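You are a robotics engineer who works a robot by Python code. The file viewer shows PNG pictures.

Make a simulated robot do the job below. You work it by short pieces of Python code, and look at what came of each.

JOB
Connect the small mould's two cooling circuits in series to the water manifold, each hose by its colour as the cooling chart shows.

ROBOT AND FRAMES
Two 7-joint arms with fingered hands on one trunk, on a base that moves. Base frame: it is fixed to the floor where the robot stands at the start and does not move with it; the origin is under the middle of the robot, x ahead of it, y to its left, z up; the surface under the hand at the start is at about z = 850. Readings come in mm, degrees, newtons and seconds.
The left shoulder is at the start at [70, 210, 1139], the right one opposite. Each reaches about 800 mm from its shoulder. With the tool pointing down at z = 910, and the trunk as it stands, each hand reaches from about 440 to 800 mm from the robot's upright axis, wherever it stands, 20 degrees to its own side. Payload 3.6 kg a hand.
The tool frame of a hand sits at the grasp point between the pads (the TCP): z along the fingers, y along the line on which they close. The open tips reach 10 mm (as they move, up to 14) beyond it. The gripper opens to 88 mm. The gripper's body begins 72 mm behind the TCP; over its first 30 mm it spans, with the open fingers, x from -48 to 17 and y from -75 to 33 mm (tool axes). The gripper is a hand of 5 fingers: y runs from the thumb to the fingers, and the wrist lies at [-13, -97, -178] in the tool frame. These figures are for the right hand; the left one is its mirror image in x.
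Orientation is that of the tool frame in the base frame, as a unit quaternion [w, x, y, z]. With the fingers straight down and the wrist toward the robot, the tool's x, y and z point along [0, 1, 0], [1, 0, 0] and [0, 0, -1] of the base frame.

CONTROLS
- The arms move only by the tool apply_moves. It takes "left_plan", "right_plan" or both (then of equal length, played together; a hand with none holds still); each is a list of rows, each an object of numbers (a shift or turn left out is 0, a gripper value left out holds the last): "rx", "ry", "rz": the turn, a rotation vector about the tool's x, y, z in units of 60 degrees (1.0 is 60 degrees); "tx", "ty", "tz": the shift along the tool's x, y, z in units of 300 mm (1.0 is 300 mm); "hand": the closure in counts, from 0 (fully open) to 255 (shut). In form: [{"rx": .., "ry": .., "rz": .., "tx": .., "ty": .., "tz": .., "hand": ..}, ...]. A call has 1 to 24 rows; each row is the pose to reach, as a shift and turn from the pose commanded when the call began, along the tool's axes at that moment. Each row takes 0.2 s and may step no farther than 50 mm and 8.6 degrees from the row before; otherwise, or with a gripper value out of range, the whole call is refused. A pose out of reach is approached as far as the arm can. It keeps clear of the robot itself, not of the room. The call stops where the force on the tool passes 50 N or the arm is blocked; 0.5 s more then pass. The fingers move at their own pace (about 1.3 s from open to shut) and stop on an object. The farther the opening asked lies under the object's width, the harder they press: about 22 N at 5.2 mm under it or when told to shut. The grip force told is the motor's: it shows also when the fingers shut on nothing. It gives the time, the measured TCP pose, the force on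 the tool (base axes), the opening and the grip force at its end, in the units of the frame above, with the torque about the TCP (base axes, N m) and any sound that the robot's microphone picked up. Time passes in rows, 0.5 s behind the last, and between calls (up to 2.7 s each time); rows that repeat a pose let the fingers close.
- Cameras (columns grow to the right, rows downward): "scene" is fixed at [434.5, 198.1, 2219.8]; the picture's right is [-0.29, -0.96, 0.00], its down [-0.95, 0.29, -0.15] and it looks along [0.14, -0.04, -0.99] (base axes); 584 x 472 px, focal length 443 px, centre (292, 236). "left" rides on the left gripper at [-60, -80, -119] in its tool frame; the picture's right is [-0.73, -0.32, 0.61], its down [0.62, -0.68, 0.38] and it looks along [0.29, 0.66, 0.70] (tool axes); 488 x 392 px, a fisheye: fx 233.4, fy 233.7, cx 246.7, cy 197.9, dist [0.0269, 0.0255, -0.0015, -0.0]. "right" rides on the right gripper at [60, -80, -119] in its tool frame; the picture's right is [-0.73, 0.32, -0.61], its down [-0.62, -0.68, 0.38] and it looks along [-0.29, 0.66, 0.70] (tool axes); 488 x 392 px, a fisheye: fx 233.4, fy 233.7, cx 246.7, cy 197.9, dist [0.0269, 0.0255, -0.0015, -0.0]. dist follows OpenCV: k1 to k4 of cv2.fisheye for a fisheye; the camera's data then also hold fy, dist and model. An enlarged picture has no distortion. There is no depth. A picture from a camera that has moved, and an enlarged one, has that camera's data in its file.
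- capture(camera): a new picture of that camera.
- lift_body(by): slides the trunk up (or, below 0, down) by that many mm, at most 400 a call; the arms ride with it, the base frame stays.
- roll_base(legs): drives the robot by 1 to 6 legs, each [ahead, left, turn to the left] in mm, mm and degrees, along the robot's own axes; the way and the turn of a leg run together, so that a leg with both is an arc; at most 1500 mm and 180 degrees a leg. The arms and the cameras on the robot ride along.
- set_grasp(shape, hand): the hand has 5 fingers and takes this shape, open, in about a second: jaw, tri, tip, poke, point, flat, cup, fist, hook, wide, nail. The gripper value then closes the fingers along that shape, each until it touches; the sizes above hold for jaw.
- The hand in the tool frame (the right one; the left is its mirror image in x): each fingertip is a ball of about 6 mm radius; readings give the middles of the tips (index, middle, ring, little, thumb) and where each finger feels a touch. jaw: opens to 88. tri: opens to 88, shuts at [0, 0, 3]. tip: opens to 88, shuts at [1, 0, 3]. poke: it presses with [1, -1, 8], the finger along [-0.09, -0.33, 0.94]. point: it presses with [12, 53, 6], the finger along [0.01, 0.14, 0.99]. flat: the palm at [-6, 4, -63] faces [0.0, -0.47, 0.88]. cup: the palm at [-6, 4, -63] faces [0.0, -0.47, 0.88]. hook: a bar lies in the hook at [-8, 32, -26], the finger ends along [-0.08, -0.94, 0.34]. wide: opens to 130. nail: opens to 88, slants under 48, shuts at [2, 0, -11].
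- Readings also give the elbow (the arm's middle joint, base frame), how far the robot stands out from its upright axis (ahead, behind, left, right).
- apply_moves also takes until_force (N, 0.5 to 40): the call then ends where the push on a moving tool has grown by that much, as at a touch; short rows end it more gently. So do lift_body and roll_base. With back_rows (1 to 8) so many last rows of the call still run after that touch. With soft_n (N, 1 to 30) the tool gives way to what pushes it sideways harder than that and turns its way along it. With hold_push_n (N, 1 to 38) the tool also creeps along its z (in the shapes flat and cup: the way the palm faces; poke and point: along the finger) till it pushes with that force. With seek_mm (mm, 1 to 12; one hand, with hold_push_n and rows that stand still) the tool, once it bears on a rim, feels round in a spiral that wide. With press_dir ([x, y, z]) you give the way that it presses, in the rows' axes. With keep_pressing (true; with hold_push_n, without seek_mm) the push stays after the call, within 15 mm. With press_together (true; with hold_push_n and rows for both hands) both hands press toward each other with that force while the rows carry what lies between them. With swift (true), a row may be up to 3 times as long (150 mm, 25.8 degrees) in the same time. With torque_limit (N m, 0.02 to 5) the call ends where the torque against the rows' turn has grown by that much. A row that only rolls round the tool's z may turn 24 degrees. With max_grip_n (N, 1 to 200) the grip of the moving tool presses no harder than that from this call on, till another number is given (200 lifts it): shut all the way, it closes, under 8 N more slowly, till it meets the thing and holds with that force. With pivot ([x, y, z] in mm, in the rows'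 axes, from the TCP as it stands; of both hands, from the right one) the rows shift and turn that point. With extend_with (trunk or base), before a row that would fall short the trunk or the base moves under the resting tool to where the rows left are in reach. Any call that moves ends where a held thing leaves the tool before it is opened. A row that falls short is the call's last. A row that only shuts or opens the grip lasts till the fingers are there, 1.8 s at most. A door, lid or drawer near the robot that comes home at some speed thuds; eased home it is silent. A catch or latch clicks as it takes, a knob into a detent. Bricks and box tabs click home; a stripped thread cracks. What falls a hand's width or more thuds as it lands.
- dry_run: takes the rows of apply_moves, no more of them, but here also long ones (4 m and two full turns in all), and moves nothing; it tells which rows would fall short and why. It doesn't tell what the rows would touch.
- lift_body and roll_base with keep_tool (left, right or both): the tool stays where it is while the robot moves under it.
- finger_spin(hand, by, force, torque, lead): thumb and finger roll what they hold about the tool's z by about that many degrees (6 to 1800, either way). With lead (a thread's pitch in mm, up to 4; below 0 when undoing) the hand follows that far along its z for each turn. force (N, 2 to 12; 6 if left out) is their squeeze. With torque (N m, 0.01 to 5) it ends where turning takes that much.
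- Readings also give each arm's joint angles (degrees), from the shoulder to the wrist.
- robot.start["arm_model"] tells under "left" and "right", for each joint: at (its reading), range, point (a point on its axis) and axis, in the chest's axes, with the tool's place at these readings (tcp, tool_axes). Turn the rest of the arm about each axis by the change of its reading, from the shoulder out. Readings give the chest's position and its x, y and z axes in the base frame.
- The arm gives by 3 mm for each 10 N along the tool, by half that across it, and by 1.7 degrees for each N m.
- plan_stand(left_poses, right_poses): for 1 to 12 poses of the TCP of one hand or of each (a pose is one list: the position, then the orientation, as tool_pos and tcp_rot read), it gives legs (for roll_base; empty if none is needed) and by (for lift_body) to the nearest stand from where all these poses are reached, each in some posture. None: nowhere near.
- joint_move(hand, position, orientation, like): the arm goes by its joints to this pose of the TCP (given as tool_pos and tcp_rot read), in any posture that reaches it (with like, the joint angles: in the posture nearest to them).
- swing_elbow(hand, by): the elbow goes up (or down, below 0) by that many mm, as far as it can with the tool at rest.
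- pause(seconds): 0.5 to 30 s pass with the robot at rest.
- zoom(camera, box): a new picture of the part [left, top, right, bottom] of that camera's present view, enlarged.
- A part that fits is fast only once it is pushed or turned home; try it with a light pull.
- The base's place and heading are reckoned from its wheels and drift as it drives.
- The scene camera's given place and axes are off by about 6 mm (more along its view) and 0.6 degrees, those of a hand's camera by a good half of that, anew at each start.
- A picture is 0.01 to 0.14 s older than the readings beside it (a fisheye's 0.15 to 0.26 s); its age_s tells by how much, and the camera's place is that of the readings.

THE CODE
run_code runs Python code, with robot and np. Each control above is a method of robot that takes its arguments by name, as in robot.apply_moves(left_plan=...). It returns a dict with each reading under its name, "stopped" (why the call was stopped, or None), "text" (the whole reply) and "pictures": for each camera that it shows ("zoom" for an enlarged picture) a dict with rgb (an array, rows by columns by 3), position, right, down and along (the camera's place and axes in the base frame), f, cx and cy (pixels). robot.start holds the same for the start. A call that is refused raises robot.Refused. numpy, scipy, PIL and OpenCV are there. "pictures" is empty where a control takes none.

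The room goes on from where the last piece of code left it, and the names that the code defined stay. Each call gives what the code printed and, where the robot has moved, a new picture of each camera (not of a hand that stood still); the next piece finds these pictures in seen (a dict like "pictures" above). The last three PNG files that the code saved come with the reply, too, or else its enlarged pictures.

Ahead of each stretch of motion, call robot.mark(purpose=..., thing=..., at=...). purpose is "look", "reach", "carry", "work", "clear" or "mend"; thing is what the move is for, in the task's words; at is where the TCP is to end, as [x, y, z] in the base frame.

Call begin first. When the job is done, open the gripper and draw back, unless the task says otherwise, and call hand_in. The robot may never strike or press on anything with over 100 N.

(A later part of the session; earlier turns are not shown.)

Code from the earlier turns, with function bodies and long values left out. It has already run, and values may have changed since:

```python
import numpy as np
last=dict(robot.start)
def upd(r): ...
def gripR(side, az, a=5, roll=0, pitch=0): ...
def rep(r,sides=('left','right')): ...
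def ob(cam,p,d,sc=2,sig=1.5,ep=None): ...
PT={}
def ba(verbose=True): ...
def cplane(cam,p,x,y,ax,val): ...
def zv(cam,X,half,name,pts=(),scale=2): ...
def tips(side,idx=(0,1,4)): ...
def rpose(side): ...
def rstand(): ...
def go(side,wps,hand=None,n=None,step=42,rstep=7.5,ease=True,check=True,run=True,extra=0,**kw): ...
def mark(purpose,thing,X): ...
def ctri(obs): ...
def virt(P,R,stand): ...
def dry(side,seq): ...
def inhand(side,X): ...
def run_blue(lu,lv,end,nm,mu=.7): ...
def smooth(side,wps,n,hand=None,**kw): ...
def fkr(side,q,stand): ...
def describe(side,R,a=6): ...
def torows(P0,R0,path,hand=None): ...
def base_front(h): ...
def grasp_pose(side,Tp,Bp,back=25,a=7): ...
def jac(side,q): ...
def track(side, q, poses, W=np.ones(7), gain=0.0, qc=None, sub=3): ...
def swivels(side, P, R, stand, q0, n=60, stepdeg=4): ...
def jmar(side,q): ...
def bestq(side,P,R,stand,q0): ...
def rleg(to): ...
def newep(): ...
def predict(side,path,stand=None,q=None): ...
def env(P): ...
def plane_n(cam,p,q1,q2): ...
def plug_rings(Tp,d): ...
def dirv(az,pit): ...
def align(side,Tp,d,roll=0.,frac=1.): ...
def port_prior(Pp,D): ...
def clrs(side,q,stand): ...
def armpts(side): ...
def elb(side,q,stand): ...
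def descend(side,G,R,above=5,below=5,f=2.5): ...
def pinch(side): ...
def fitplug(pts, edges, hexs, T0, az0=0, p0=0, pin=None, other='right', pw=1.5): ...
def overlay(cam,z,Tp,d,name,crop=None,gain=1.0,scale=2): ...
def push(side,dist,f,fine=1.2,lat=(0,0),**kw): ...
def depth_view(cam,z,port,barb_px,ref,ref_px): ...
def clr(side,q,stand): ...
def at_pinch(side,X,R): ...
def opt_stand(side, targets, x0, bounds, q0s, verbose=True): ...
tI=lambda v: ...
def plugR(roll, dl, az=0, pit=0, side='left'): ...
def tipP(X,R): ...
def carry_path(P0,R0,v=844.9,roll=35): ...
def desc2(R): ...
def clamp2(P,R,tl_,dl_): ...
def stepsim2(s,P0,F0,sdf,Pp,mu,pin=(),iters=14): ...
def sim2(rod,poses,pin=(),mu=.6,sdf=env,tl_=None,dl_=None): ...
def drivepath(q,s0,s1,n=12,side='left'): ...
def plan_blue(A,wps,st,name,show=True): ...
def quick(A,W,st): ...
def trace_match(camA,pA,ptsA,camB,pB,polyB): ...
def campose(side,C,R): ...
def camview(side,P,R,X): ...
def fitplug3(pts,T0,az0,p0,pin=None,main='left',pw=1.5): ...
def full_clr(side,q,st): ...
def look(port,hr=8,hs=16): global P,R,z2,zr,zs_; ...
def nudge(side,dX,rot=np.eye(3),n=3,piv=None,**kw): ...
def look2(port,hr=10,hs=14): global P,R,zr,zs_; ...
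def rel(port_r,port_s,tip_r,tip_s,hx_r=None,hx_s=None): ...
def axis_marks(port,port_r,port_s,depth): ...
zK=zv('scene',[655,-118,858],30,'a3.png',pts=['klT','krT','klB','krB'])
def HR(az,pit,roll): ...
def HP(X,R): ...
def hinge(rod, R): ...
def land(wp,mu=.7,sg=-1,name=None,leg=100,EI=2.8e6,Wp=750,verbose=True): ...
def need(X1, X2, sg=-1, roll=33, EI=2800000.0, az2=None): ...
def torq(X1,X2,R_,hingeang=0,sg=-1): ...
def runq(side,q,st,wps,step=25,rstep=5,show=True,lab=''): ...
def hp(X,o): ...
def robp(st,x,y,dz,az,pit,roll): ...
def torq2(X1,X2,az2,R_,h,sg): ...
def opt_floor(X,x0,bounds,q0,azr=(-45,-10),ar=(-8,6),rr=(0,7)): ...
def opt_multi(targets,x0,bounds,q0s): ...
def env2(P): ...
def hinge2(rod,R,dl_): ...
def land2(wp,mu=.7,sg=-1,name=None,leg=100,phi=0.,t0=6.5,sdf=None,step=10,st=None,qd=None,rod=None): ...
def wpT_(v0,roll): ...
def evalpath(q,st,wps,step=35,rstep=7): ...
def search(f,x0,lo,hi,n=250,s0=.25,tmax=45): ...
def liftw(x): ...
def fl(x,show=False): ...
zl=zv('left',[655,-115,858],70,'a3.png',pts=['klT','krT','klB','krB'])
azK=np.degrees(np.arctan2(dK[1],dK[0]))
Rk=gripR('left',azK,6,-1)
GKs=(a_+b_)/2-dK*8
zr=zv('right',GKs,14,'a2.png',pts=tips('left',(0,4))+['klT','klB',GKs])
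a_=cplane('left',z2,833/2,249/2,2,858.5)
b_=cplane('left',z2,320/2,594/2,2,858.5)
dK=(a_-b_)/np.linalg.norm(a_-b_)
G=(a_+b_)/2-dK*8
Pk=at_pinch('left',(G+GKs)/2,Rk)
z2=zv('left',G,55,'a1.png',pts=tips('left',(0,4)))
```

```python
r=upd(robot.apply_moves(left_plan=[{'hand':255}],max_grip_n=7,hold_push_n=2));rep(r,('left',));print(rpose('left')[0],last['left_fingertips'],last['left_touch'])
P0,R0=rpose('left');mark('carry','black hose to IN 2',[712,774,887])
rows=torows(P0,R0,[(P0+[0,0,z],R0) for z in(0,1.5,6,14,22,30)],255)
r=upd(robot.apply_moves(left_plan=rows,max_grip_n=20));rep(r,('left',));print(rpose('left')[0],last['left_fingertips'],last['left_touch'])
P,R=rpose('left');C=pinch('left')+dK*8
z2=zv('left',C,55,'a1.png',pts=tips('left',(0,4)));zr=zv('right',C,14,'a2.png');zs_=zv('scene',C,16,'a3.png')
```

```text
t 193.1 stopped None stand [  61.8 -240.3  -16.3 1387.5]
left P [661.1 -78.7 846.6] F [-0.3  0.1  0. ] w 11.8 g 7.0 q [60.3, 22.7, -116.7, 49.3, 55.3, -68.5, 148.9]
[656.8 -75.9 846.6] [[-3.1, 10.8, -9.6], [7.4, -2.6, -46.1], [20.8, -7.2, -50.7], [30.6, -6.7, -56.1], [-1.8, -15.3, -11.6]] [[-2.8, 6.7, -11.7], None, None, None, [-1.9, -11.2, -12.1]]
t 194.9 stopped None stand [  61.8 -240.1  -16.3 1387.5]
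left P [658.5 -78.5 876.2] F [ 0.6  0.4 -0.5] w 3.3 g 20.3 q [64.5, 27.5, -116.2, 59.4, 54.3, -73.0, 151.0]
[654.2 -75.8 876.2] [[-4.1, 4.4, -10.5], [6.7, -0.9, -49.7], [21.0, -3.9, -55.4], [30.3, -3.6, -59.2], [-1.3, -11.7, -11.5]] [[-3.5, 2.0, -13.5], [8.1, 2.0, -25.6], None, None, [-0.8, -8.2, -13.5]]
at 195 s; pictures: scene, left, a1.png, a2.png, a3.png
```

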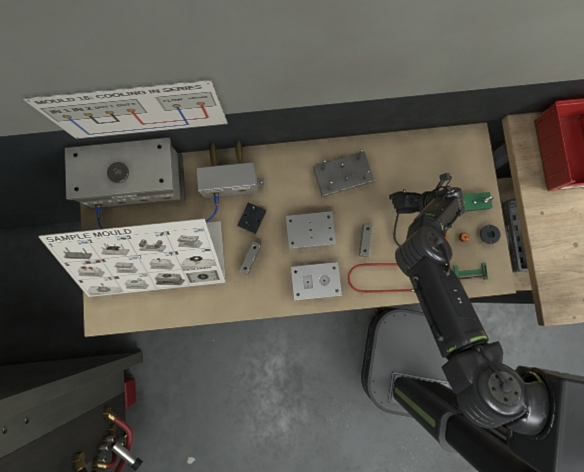

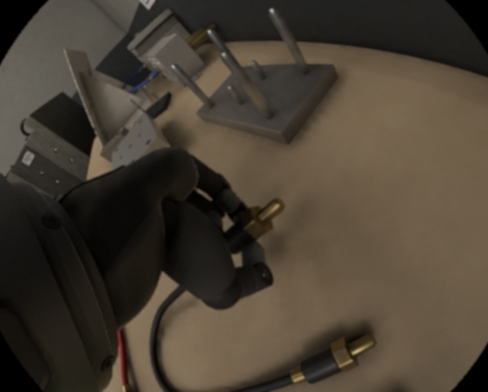

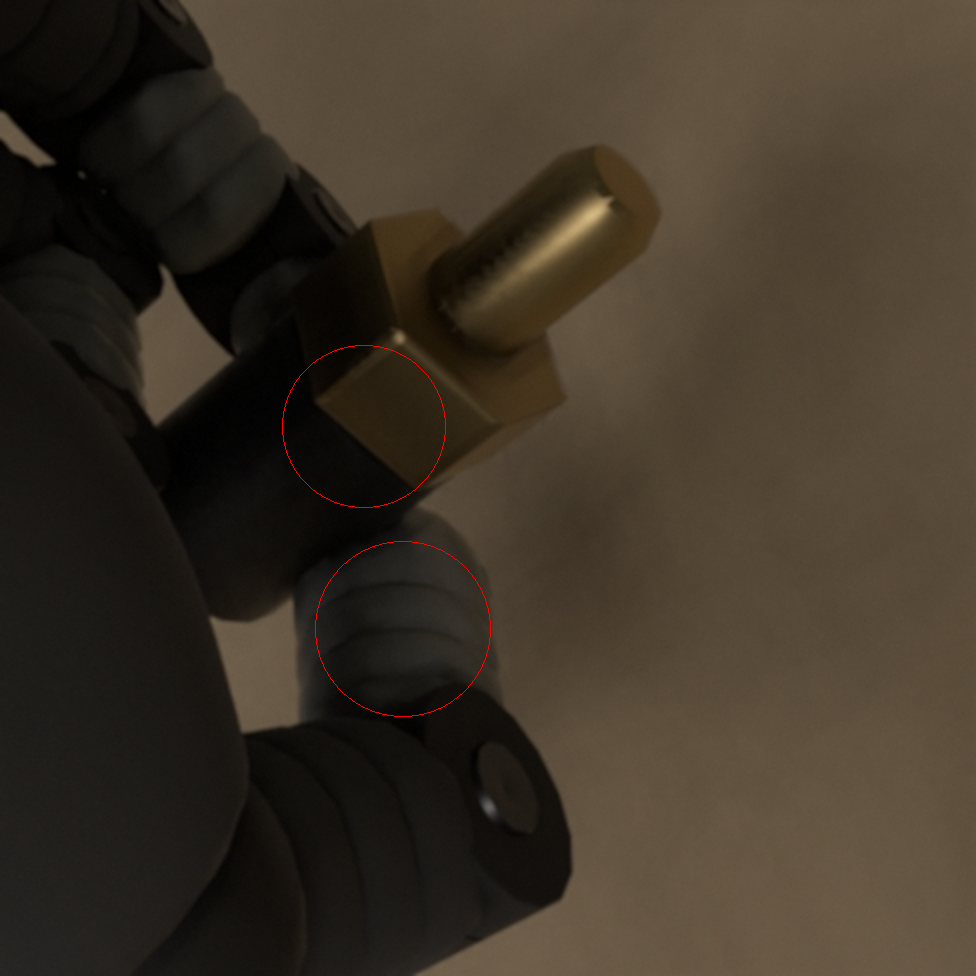

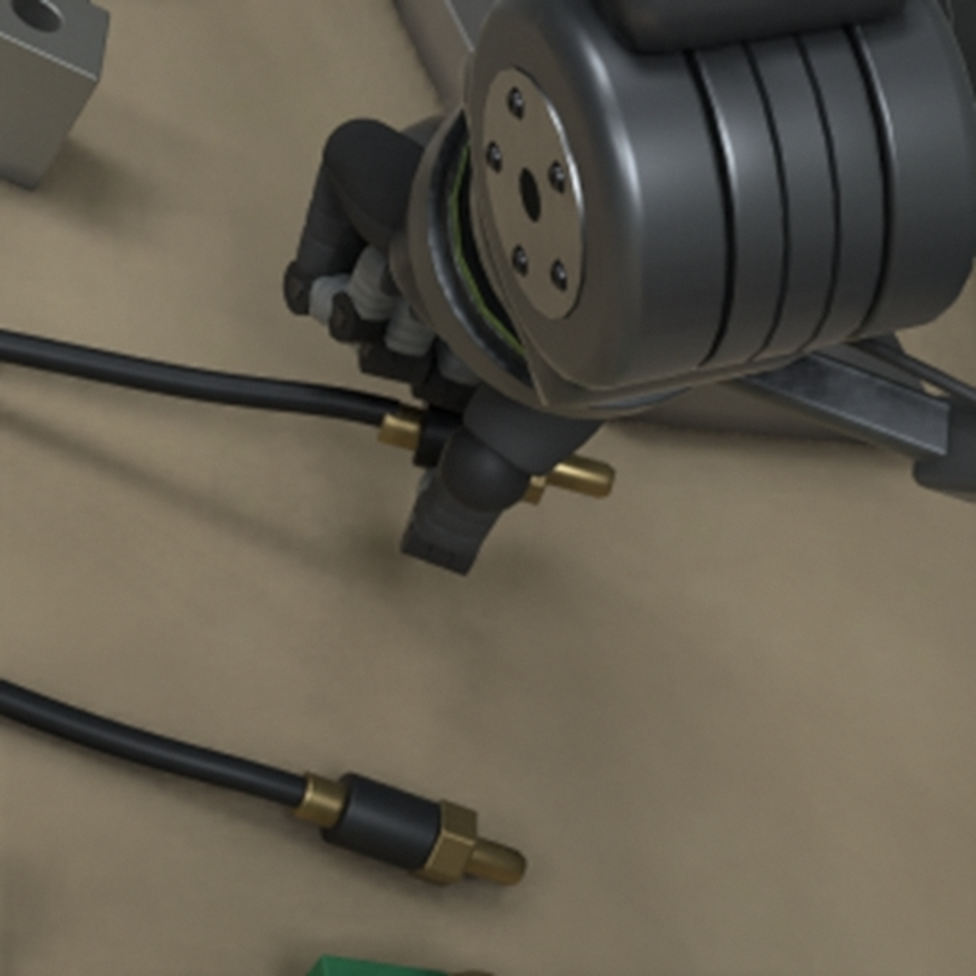

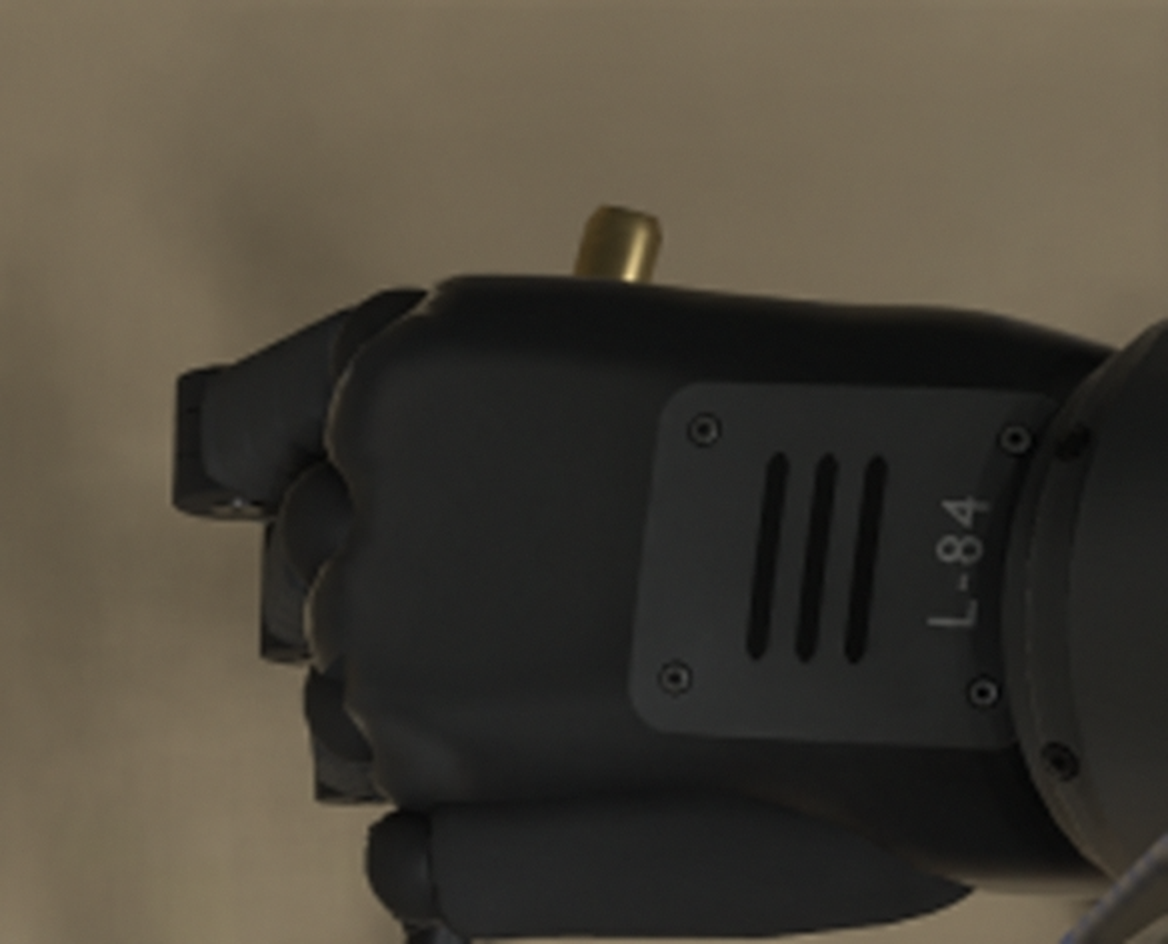

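```python
P,R=rpose('left')
print(ctri([('left',z2,629,181),('right',zr,610,481),('scene',zs_,632,211)]))
pts=[('left',z2,629,181,0),('left',z2,483,308,14),('right',zr,610,481,0),('right',zr,384,426,50),('right',zr,420,436,42),('scene',zs_,632,211,0)]
Tp,d=fitplug3(pts,pinch('left')+[30,-7,15],-13,15)
print(inhand('left',Tp),R.T@d,np.degrees(np.arcsin((R.T@d)[1:])),inhand('left',Tp-d*32))
overlay('left',z2,Tp,d,'a1.png',gain=2.2);overlay('right',zr,Tp,d,'a2.png',gain=1.3)
```

```text
(array([683.8, -86. , 903.5]), array([0.4, 1.4, 1.2]))
tip [683.9 -86.2 903. ] az -20.4 pitch 17.7 shift {'right': [0.4, -1.0, -0.2], 'scene': [-0.9, 0.4, -0.3]} cost 2.0
[-34.   -2.9 -23.4] [-1.  -0.1 -0.2] [ -6.6 -11.8] [ -2.8   0.8 -16.8]
at 195 s; pictures: a1.png, a2.png
```

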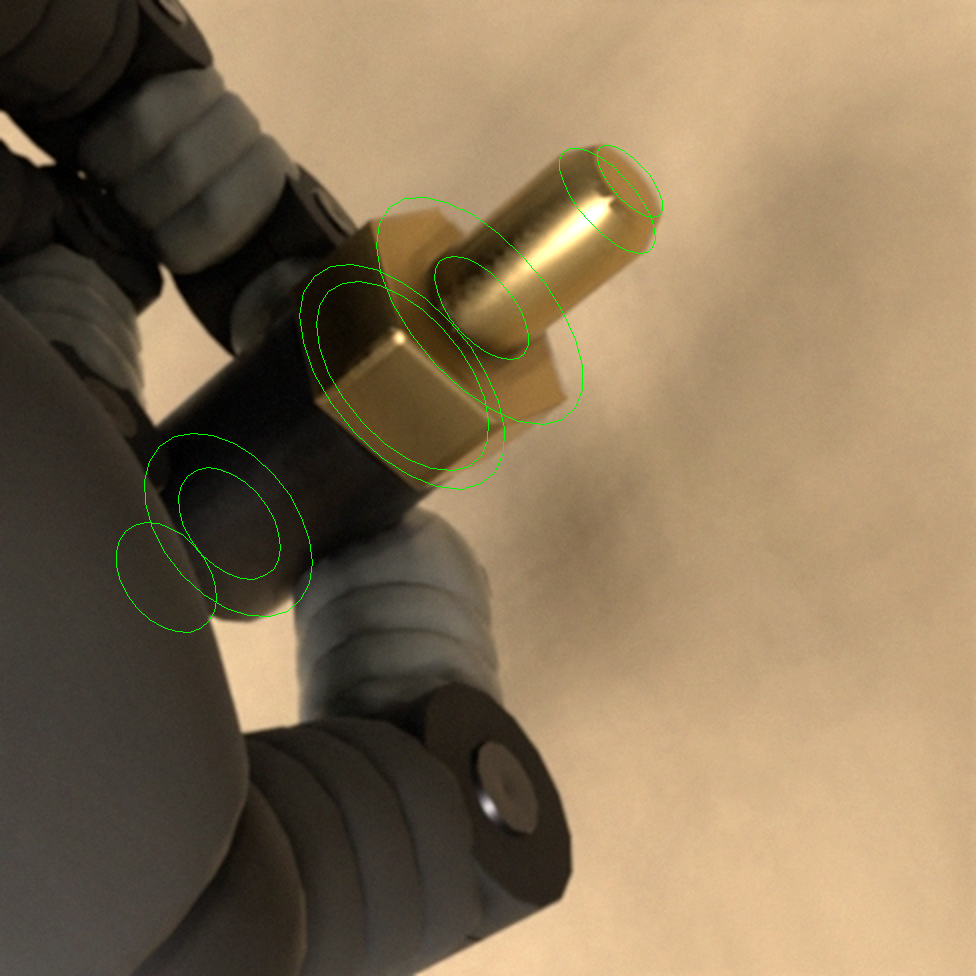

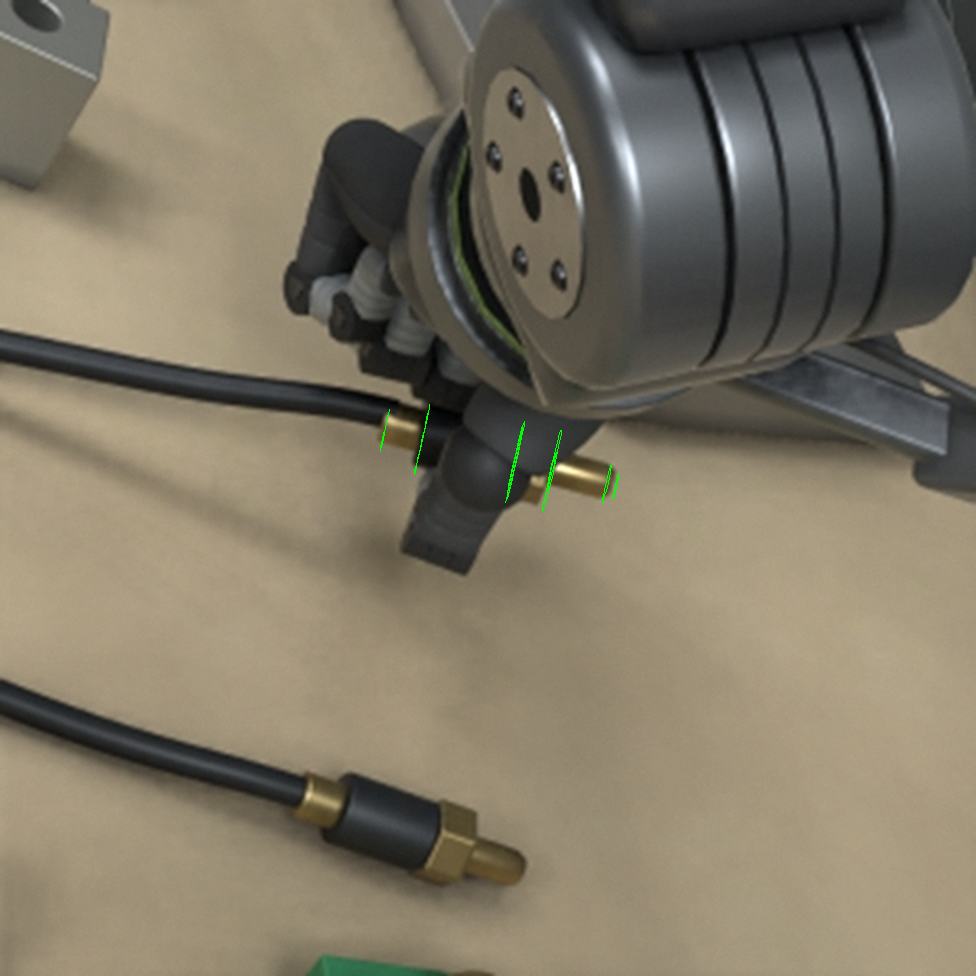

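```python
r=upd(robot.apply_moves(left_plan=[{'hand':255},{'hand':255}],max_grip_n=11));rep(r,('left',));print(rpose('left')[0],last['left_fingertips'],last['left_touch'])
P,R=rpose('left');C=pinch('left')+dK*8
z2=zv('left',C,55,'a1.png');zr=zv('right',C,14,'a2.png');overlay('left',z2,Tp,d,'a1.png',gain=2.2);overlay('right',zr,Tp,d,'a2.png',gain=1.3)
```

```text
t 195.9 stopped None stand [  61.9 -240.3  -16.3 1387.5]
left P [658.6 -78.6 876.4] F [-0.5 -0.9 -0.8] w 2.8 g 11.5 q [64.5, 27.5, -116.2, 59.4, 54.3, -73.0, 150.9]
[654.3 -75.9 876.4] [[-3.5, 4.9, -10.0], [6.7, -0.9, -49.7], [21.0, -3.9, -55.4], [30.3, -3.6, -59.2], [-2.0, -12.2, -11.9]] [[-3.4, 1.8, -12.3], [7.2, 2.6, -26.0], None, None, [-1.8, -8.0, -13.8]]
at 196 s; pictures: scene, a1.png, a2.png
```

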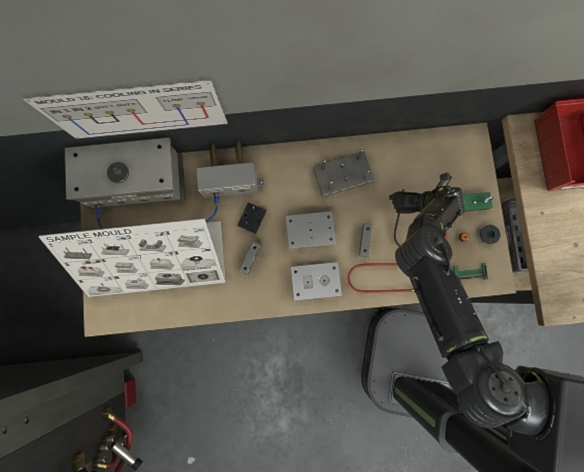

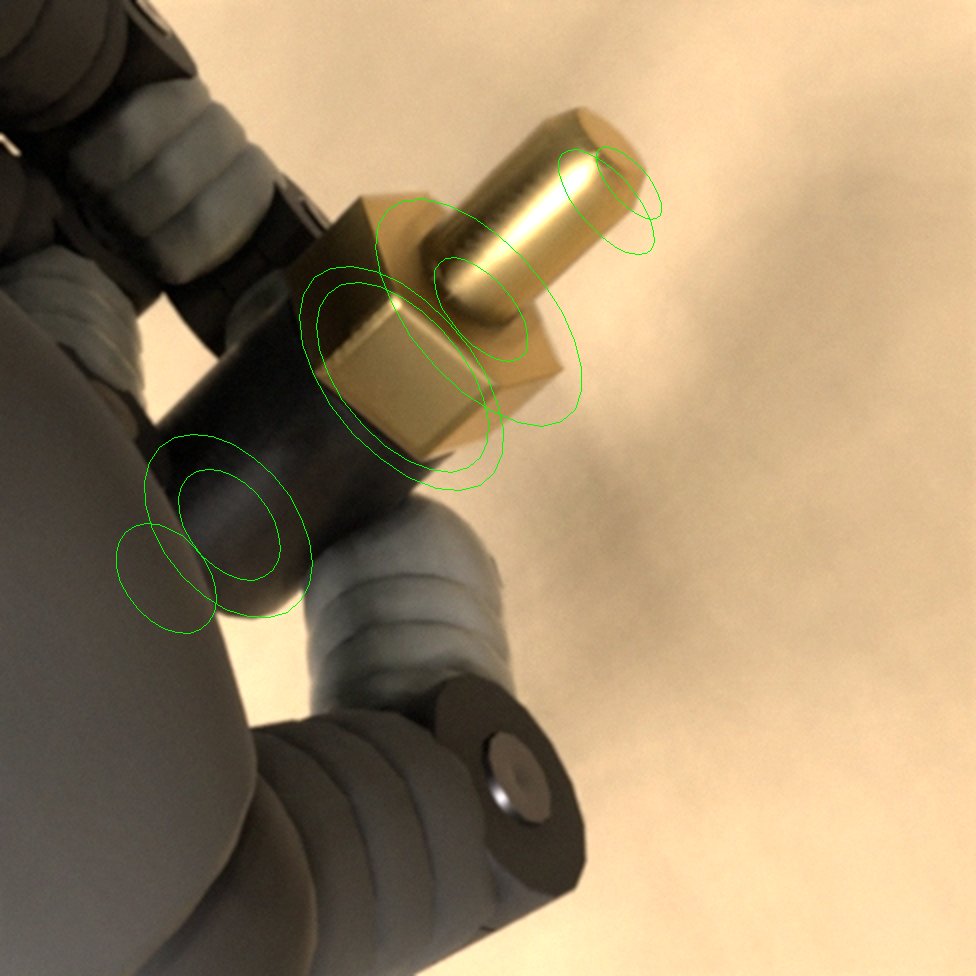

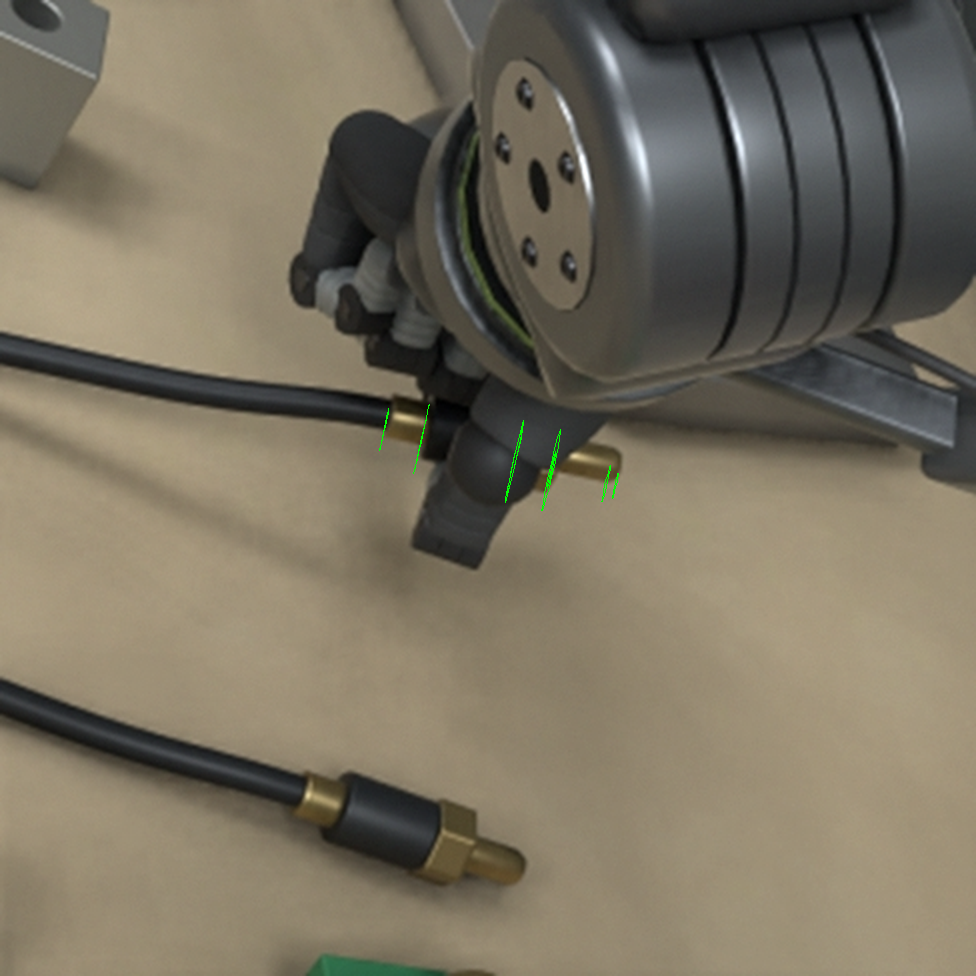

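```python
import inspect
import dis, io, contextlib
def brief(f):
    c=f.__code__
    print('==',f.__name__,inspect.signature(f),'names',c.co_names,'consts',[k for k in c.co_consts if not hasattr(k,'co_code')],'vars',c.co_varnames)
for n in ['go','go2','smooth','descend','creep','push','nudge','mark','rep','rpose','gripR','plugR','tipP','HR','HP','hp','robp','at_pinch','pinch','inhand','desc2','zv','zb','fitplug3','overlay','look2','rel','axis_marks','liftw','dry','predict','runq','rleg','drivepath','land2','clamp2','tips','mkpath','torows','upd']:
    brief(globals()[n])
print(last.keys())
```

```text
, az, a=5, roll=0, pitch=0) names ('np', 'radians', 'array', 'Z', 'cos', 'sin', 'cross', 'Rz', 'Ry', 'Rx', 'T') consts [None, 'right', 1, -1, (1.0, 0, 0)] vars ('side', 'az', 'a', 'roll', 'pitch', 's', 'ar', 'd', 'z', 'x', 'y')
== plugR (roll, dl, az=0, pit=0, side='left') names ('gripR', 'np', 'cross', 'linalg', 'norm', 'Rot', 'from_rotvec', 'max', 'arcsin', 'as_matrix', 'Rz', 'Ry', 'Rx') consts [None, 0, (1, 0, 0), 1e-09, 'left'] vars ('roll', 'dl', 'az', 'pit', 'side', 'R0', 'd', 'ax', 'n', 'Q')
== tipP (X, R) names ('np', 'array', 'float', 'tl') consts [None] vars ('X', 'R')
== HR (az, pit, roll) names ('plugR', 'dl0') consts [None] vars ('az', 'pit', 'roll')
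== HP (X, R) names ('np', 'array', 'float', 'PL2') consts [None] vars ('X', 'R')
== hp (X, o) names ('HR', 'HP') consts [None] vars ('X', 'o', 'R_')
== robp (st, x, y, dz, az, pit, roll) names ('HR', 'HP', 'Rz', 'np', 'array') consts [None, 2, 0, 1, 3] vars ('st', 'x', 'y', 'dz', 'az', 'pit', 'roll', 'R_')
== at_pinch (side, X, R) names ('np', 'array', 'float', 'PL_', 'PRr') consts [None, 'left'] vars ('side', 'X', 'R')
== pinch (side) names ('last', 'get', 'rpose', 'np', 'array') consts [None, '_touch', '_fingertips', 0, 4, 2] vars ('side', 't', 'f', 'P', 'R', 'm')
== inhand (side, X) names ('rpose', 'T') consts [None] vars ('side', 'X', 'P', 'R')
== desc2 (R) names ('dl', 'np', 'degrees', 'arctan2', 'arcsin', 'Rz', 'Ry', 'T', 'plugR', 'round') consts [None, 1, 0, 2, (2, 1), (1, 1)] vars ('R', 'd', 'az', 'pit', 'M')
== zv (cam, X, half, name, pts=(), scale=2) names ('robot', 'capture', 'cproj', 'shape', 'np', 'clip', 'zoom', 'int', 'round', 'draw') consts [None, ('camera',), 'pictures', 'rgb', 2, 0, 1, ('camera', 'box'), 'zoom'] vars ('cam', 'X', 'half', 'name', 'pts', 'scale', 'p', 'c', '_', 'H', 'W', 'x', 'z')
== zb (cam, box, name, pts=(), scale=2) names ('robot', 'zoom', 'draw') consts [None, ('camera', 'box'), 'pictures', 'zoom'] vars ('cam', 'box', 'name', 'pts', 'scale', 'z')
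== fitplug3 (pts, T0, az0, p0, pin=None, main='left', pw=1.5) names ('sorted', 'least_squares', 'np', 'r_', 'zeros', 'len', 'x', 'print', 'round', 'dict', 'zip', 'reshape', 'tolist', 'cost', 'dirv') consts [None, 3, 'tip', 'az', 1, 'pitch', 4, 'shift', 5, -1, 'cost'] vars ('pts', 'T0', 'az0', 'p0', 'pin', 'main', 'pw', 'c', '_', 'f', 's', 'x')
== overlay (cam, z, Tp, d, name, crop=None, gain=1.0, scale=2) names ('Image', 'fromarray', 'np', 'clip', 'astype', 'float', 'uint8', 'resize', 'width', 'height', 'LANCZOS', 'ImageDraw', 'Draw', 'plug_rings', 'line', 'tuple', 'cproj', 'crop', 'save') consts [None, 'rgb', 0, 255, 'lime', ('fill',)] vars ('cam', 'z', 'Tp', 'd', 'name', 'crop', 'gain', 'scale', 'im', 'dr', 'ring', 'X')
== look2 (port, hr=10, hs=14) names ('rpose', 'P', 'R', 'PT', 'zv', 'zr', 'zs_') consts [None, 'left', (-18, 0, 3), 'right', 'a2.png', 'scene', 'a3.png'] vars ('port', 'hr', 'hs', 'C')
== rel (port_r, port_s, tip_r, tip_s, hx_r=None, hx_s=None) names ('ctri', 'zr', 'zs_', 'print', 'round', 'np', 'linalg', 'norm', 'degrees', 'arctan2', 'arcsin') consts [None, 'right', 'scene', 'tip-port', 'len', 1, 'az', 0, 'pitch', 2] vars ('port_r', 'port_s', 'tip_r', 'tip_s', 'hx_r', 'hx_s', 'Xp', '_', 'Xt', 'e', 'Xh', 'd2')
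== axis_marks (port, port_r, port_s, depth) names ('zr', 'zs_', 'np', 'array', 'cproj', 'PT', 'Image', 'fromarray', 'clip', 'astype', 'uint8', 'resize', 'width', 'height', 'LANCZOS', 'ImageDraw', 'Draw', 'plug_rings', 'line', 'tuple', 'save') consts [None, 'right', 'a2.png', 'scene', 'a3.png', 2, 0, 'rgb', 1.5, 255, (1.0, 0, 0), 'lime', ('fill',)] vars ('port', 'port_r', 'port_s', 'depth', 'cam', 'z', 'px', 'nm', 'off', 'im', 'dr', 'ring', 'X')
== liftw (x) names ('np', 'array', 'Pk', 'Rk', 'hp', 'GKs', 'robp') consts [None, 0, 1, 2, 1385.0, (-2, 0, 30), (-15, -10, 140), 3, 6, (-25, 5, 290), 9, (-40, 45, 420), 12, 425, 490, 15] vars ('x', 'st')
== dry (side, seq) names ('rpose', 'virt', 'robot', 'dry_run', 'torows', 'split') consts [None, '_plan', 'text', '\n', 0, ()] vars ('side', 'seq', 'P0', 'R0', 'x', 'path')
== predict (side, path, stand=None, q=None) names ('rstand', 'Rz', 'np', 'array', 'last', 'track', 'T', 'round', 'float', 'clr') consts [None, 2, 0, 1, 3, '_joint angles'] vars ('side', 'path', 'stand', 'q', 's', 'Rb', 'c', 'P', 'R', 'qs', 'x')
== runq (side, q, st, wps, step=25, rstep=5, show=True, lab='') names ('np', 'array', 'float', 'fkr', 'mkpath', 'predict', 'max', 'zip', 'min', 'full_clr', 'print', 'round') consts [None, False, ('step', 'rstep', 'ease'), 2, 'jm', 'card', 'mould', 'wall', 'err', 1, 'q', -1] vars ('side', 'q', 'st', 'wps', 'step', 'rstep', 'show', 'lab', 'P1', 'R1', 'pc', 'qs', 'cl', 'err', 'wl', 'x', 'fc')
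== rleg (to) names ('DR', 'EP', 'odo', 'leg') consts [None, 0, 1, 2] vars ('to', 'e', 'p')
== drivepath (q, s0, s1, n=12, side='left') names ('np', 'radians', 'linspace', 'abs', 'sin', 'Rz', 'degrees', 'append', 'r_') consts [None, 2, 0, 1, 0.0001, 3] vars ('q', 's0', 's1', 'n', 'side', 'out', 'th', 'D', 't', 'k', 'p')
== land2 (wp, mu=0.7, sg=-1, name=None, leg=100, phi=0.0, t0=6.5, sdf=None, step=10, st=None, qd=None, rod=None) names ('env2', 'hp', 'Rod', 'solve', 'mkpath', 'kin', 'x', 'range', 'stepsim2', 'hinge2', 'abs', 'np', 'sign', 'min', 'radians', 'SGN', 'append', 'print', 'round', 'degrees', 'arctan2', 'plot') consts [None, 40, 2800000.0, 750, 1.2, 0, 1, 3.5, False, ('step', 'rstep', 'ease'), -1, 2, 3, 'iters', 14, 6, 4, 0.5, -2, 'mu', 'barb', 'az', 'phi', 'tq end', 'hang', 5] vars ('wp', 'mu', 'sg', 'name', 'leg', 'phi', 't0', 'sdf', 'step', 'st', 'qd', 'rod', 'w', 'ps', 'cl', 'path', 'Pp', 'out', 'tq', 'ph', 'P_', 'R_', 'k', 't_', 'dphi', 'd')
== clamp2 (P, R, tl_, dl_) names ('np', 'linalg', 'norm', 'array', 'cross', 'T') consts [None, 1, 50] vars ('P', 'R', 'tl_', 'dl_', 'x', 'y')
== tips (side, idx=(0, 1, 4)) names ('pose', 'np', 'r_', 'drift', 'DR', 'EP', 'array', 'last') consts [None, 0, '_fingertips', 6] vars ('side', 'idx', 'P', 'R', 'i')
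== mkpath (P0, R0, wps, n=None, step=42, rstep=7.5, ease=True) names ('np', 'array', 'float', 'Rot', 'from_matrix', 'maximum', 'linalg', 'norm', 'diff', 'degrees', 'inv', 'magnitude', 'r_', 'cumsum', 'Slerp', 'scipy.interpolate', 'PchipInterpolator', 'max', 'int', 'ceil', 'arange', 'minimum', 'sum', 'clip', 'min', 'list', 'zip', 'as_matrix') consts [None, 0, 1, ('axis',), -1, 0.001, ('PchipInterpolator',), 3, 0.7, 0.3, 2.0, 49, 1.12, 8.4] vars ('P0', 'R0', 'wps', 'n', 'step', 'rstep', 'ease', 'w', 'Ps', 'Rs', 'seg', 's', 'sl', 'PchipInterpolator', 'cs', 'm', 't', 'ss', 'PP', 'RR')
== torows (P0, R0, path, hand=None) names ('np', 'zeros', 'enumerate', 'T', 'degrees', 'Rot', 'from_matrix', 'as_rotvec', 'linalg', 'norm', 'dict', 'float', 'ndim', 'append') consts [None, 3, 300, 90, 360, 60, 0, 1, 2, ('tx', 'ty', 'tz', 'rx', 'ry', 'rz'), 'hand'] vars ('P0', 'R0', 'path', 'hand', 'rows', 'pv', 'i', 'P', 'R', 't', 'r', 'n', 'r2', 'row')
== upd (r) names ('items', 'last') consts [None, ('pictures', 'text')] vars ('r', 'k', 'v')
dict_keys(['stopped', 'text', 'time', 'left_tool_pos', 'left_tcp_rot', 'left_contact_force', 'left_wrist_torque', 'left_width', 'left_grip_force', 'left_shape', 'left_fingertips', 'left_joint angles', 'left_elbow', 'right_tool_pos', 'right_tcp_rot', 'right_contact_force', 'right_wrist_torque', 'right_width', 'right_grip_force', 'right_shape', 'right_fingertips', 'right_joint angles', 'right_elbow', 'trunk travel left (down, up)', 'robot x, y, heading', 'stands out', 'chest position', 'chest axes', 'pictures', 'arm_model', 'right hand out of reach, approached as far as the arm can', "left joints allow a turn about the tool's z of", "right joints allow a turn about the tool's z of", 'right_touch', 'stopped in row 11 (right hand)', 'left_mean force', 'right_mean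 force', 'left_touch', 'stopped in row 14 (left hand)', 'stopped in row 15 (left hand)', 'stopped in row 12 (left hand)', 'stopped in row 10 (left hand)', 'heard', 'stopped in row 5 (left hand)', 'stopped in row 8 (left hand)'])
at 196 s; pictures: none, as the robot has not moved
```

```python
from PIL import Image
for c in ['scene','left','right']:
    r=robot.capture(camera=c)
    im=Image.fromarray(r['pictures'][c]['rgb']); im=im.resize((im.width*2,im.height*2),Image.LANCZOS); im.save(f'/tmp/c_{c}.png')
print(r['text'])
print(rpose('left'),rpose('right'),rstand())
```

```text
taken
(array([654.3, -75.9, 876.4]), array([[-1. ,  0.2,  0.1],
       [ 0.2,  1. , -0. ],
       [-0.1,  0. , -1. ]])) (array([ 385. , -550.6, 1259.8]), array([[-0.8,  0.6,  0. ],
       [ 0.6,  0.8,  0.2],
       [ 0.1,  0.2, -1. ]])) [  58.6 -241.2  -16.  1387.5]
at 196 s; pictures: c_scene.png, c_left.png, c_right.png
```

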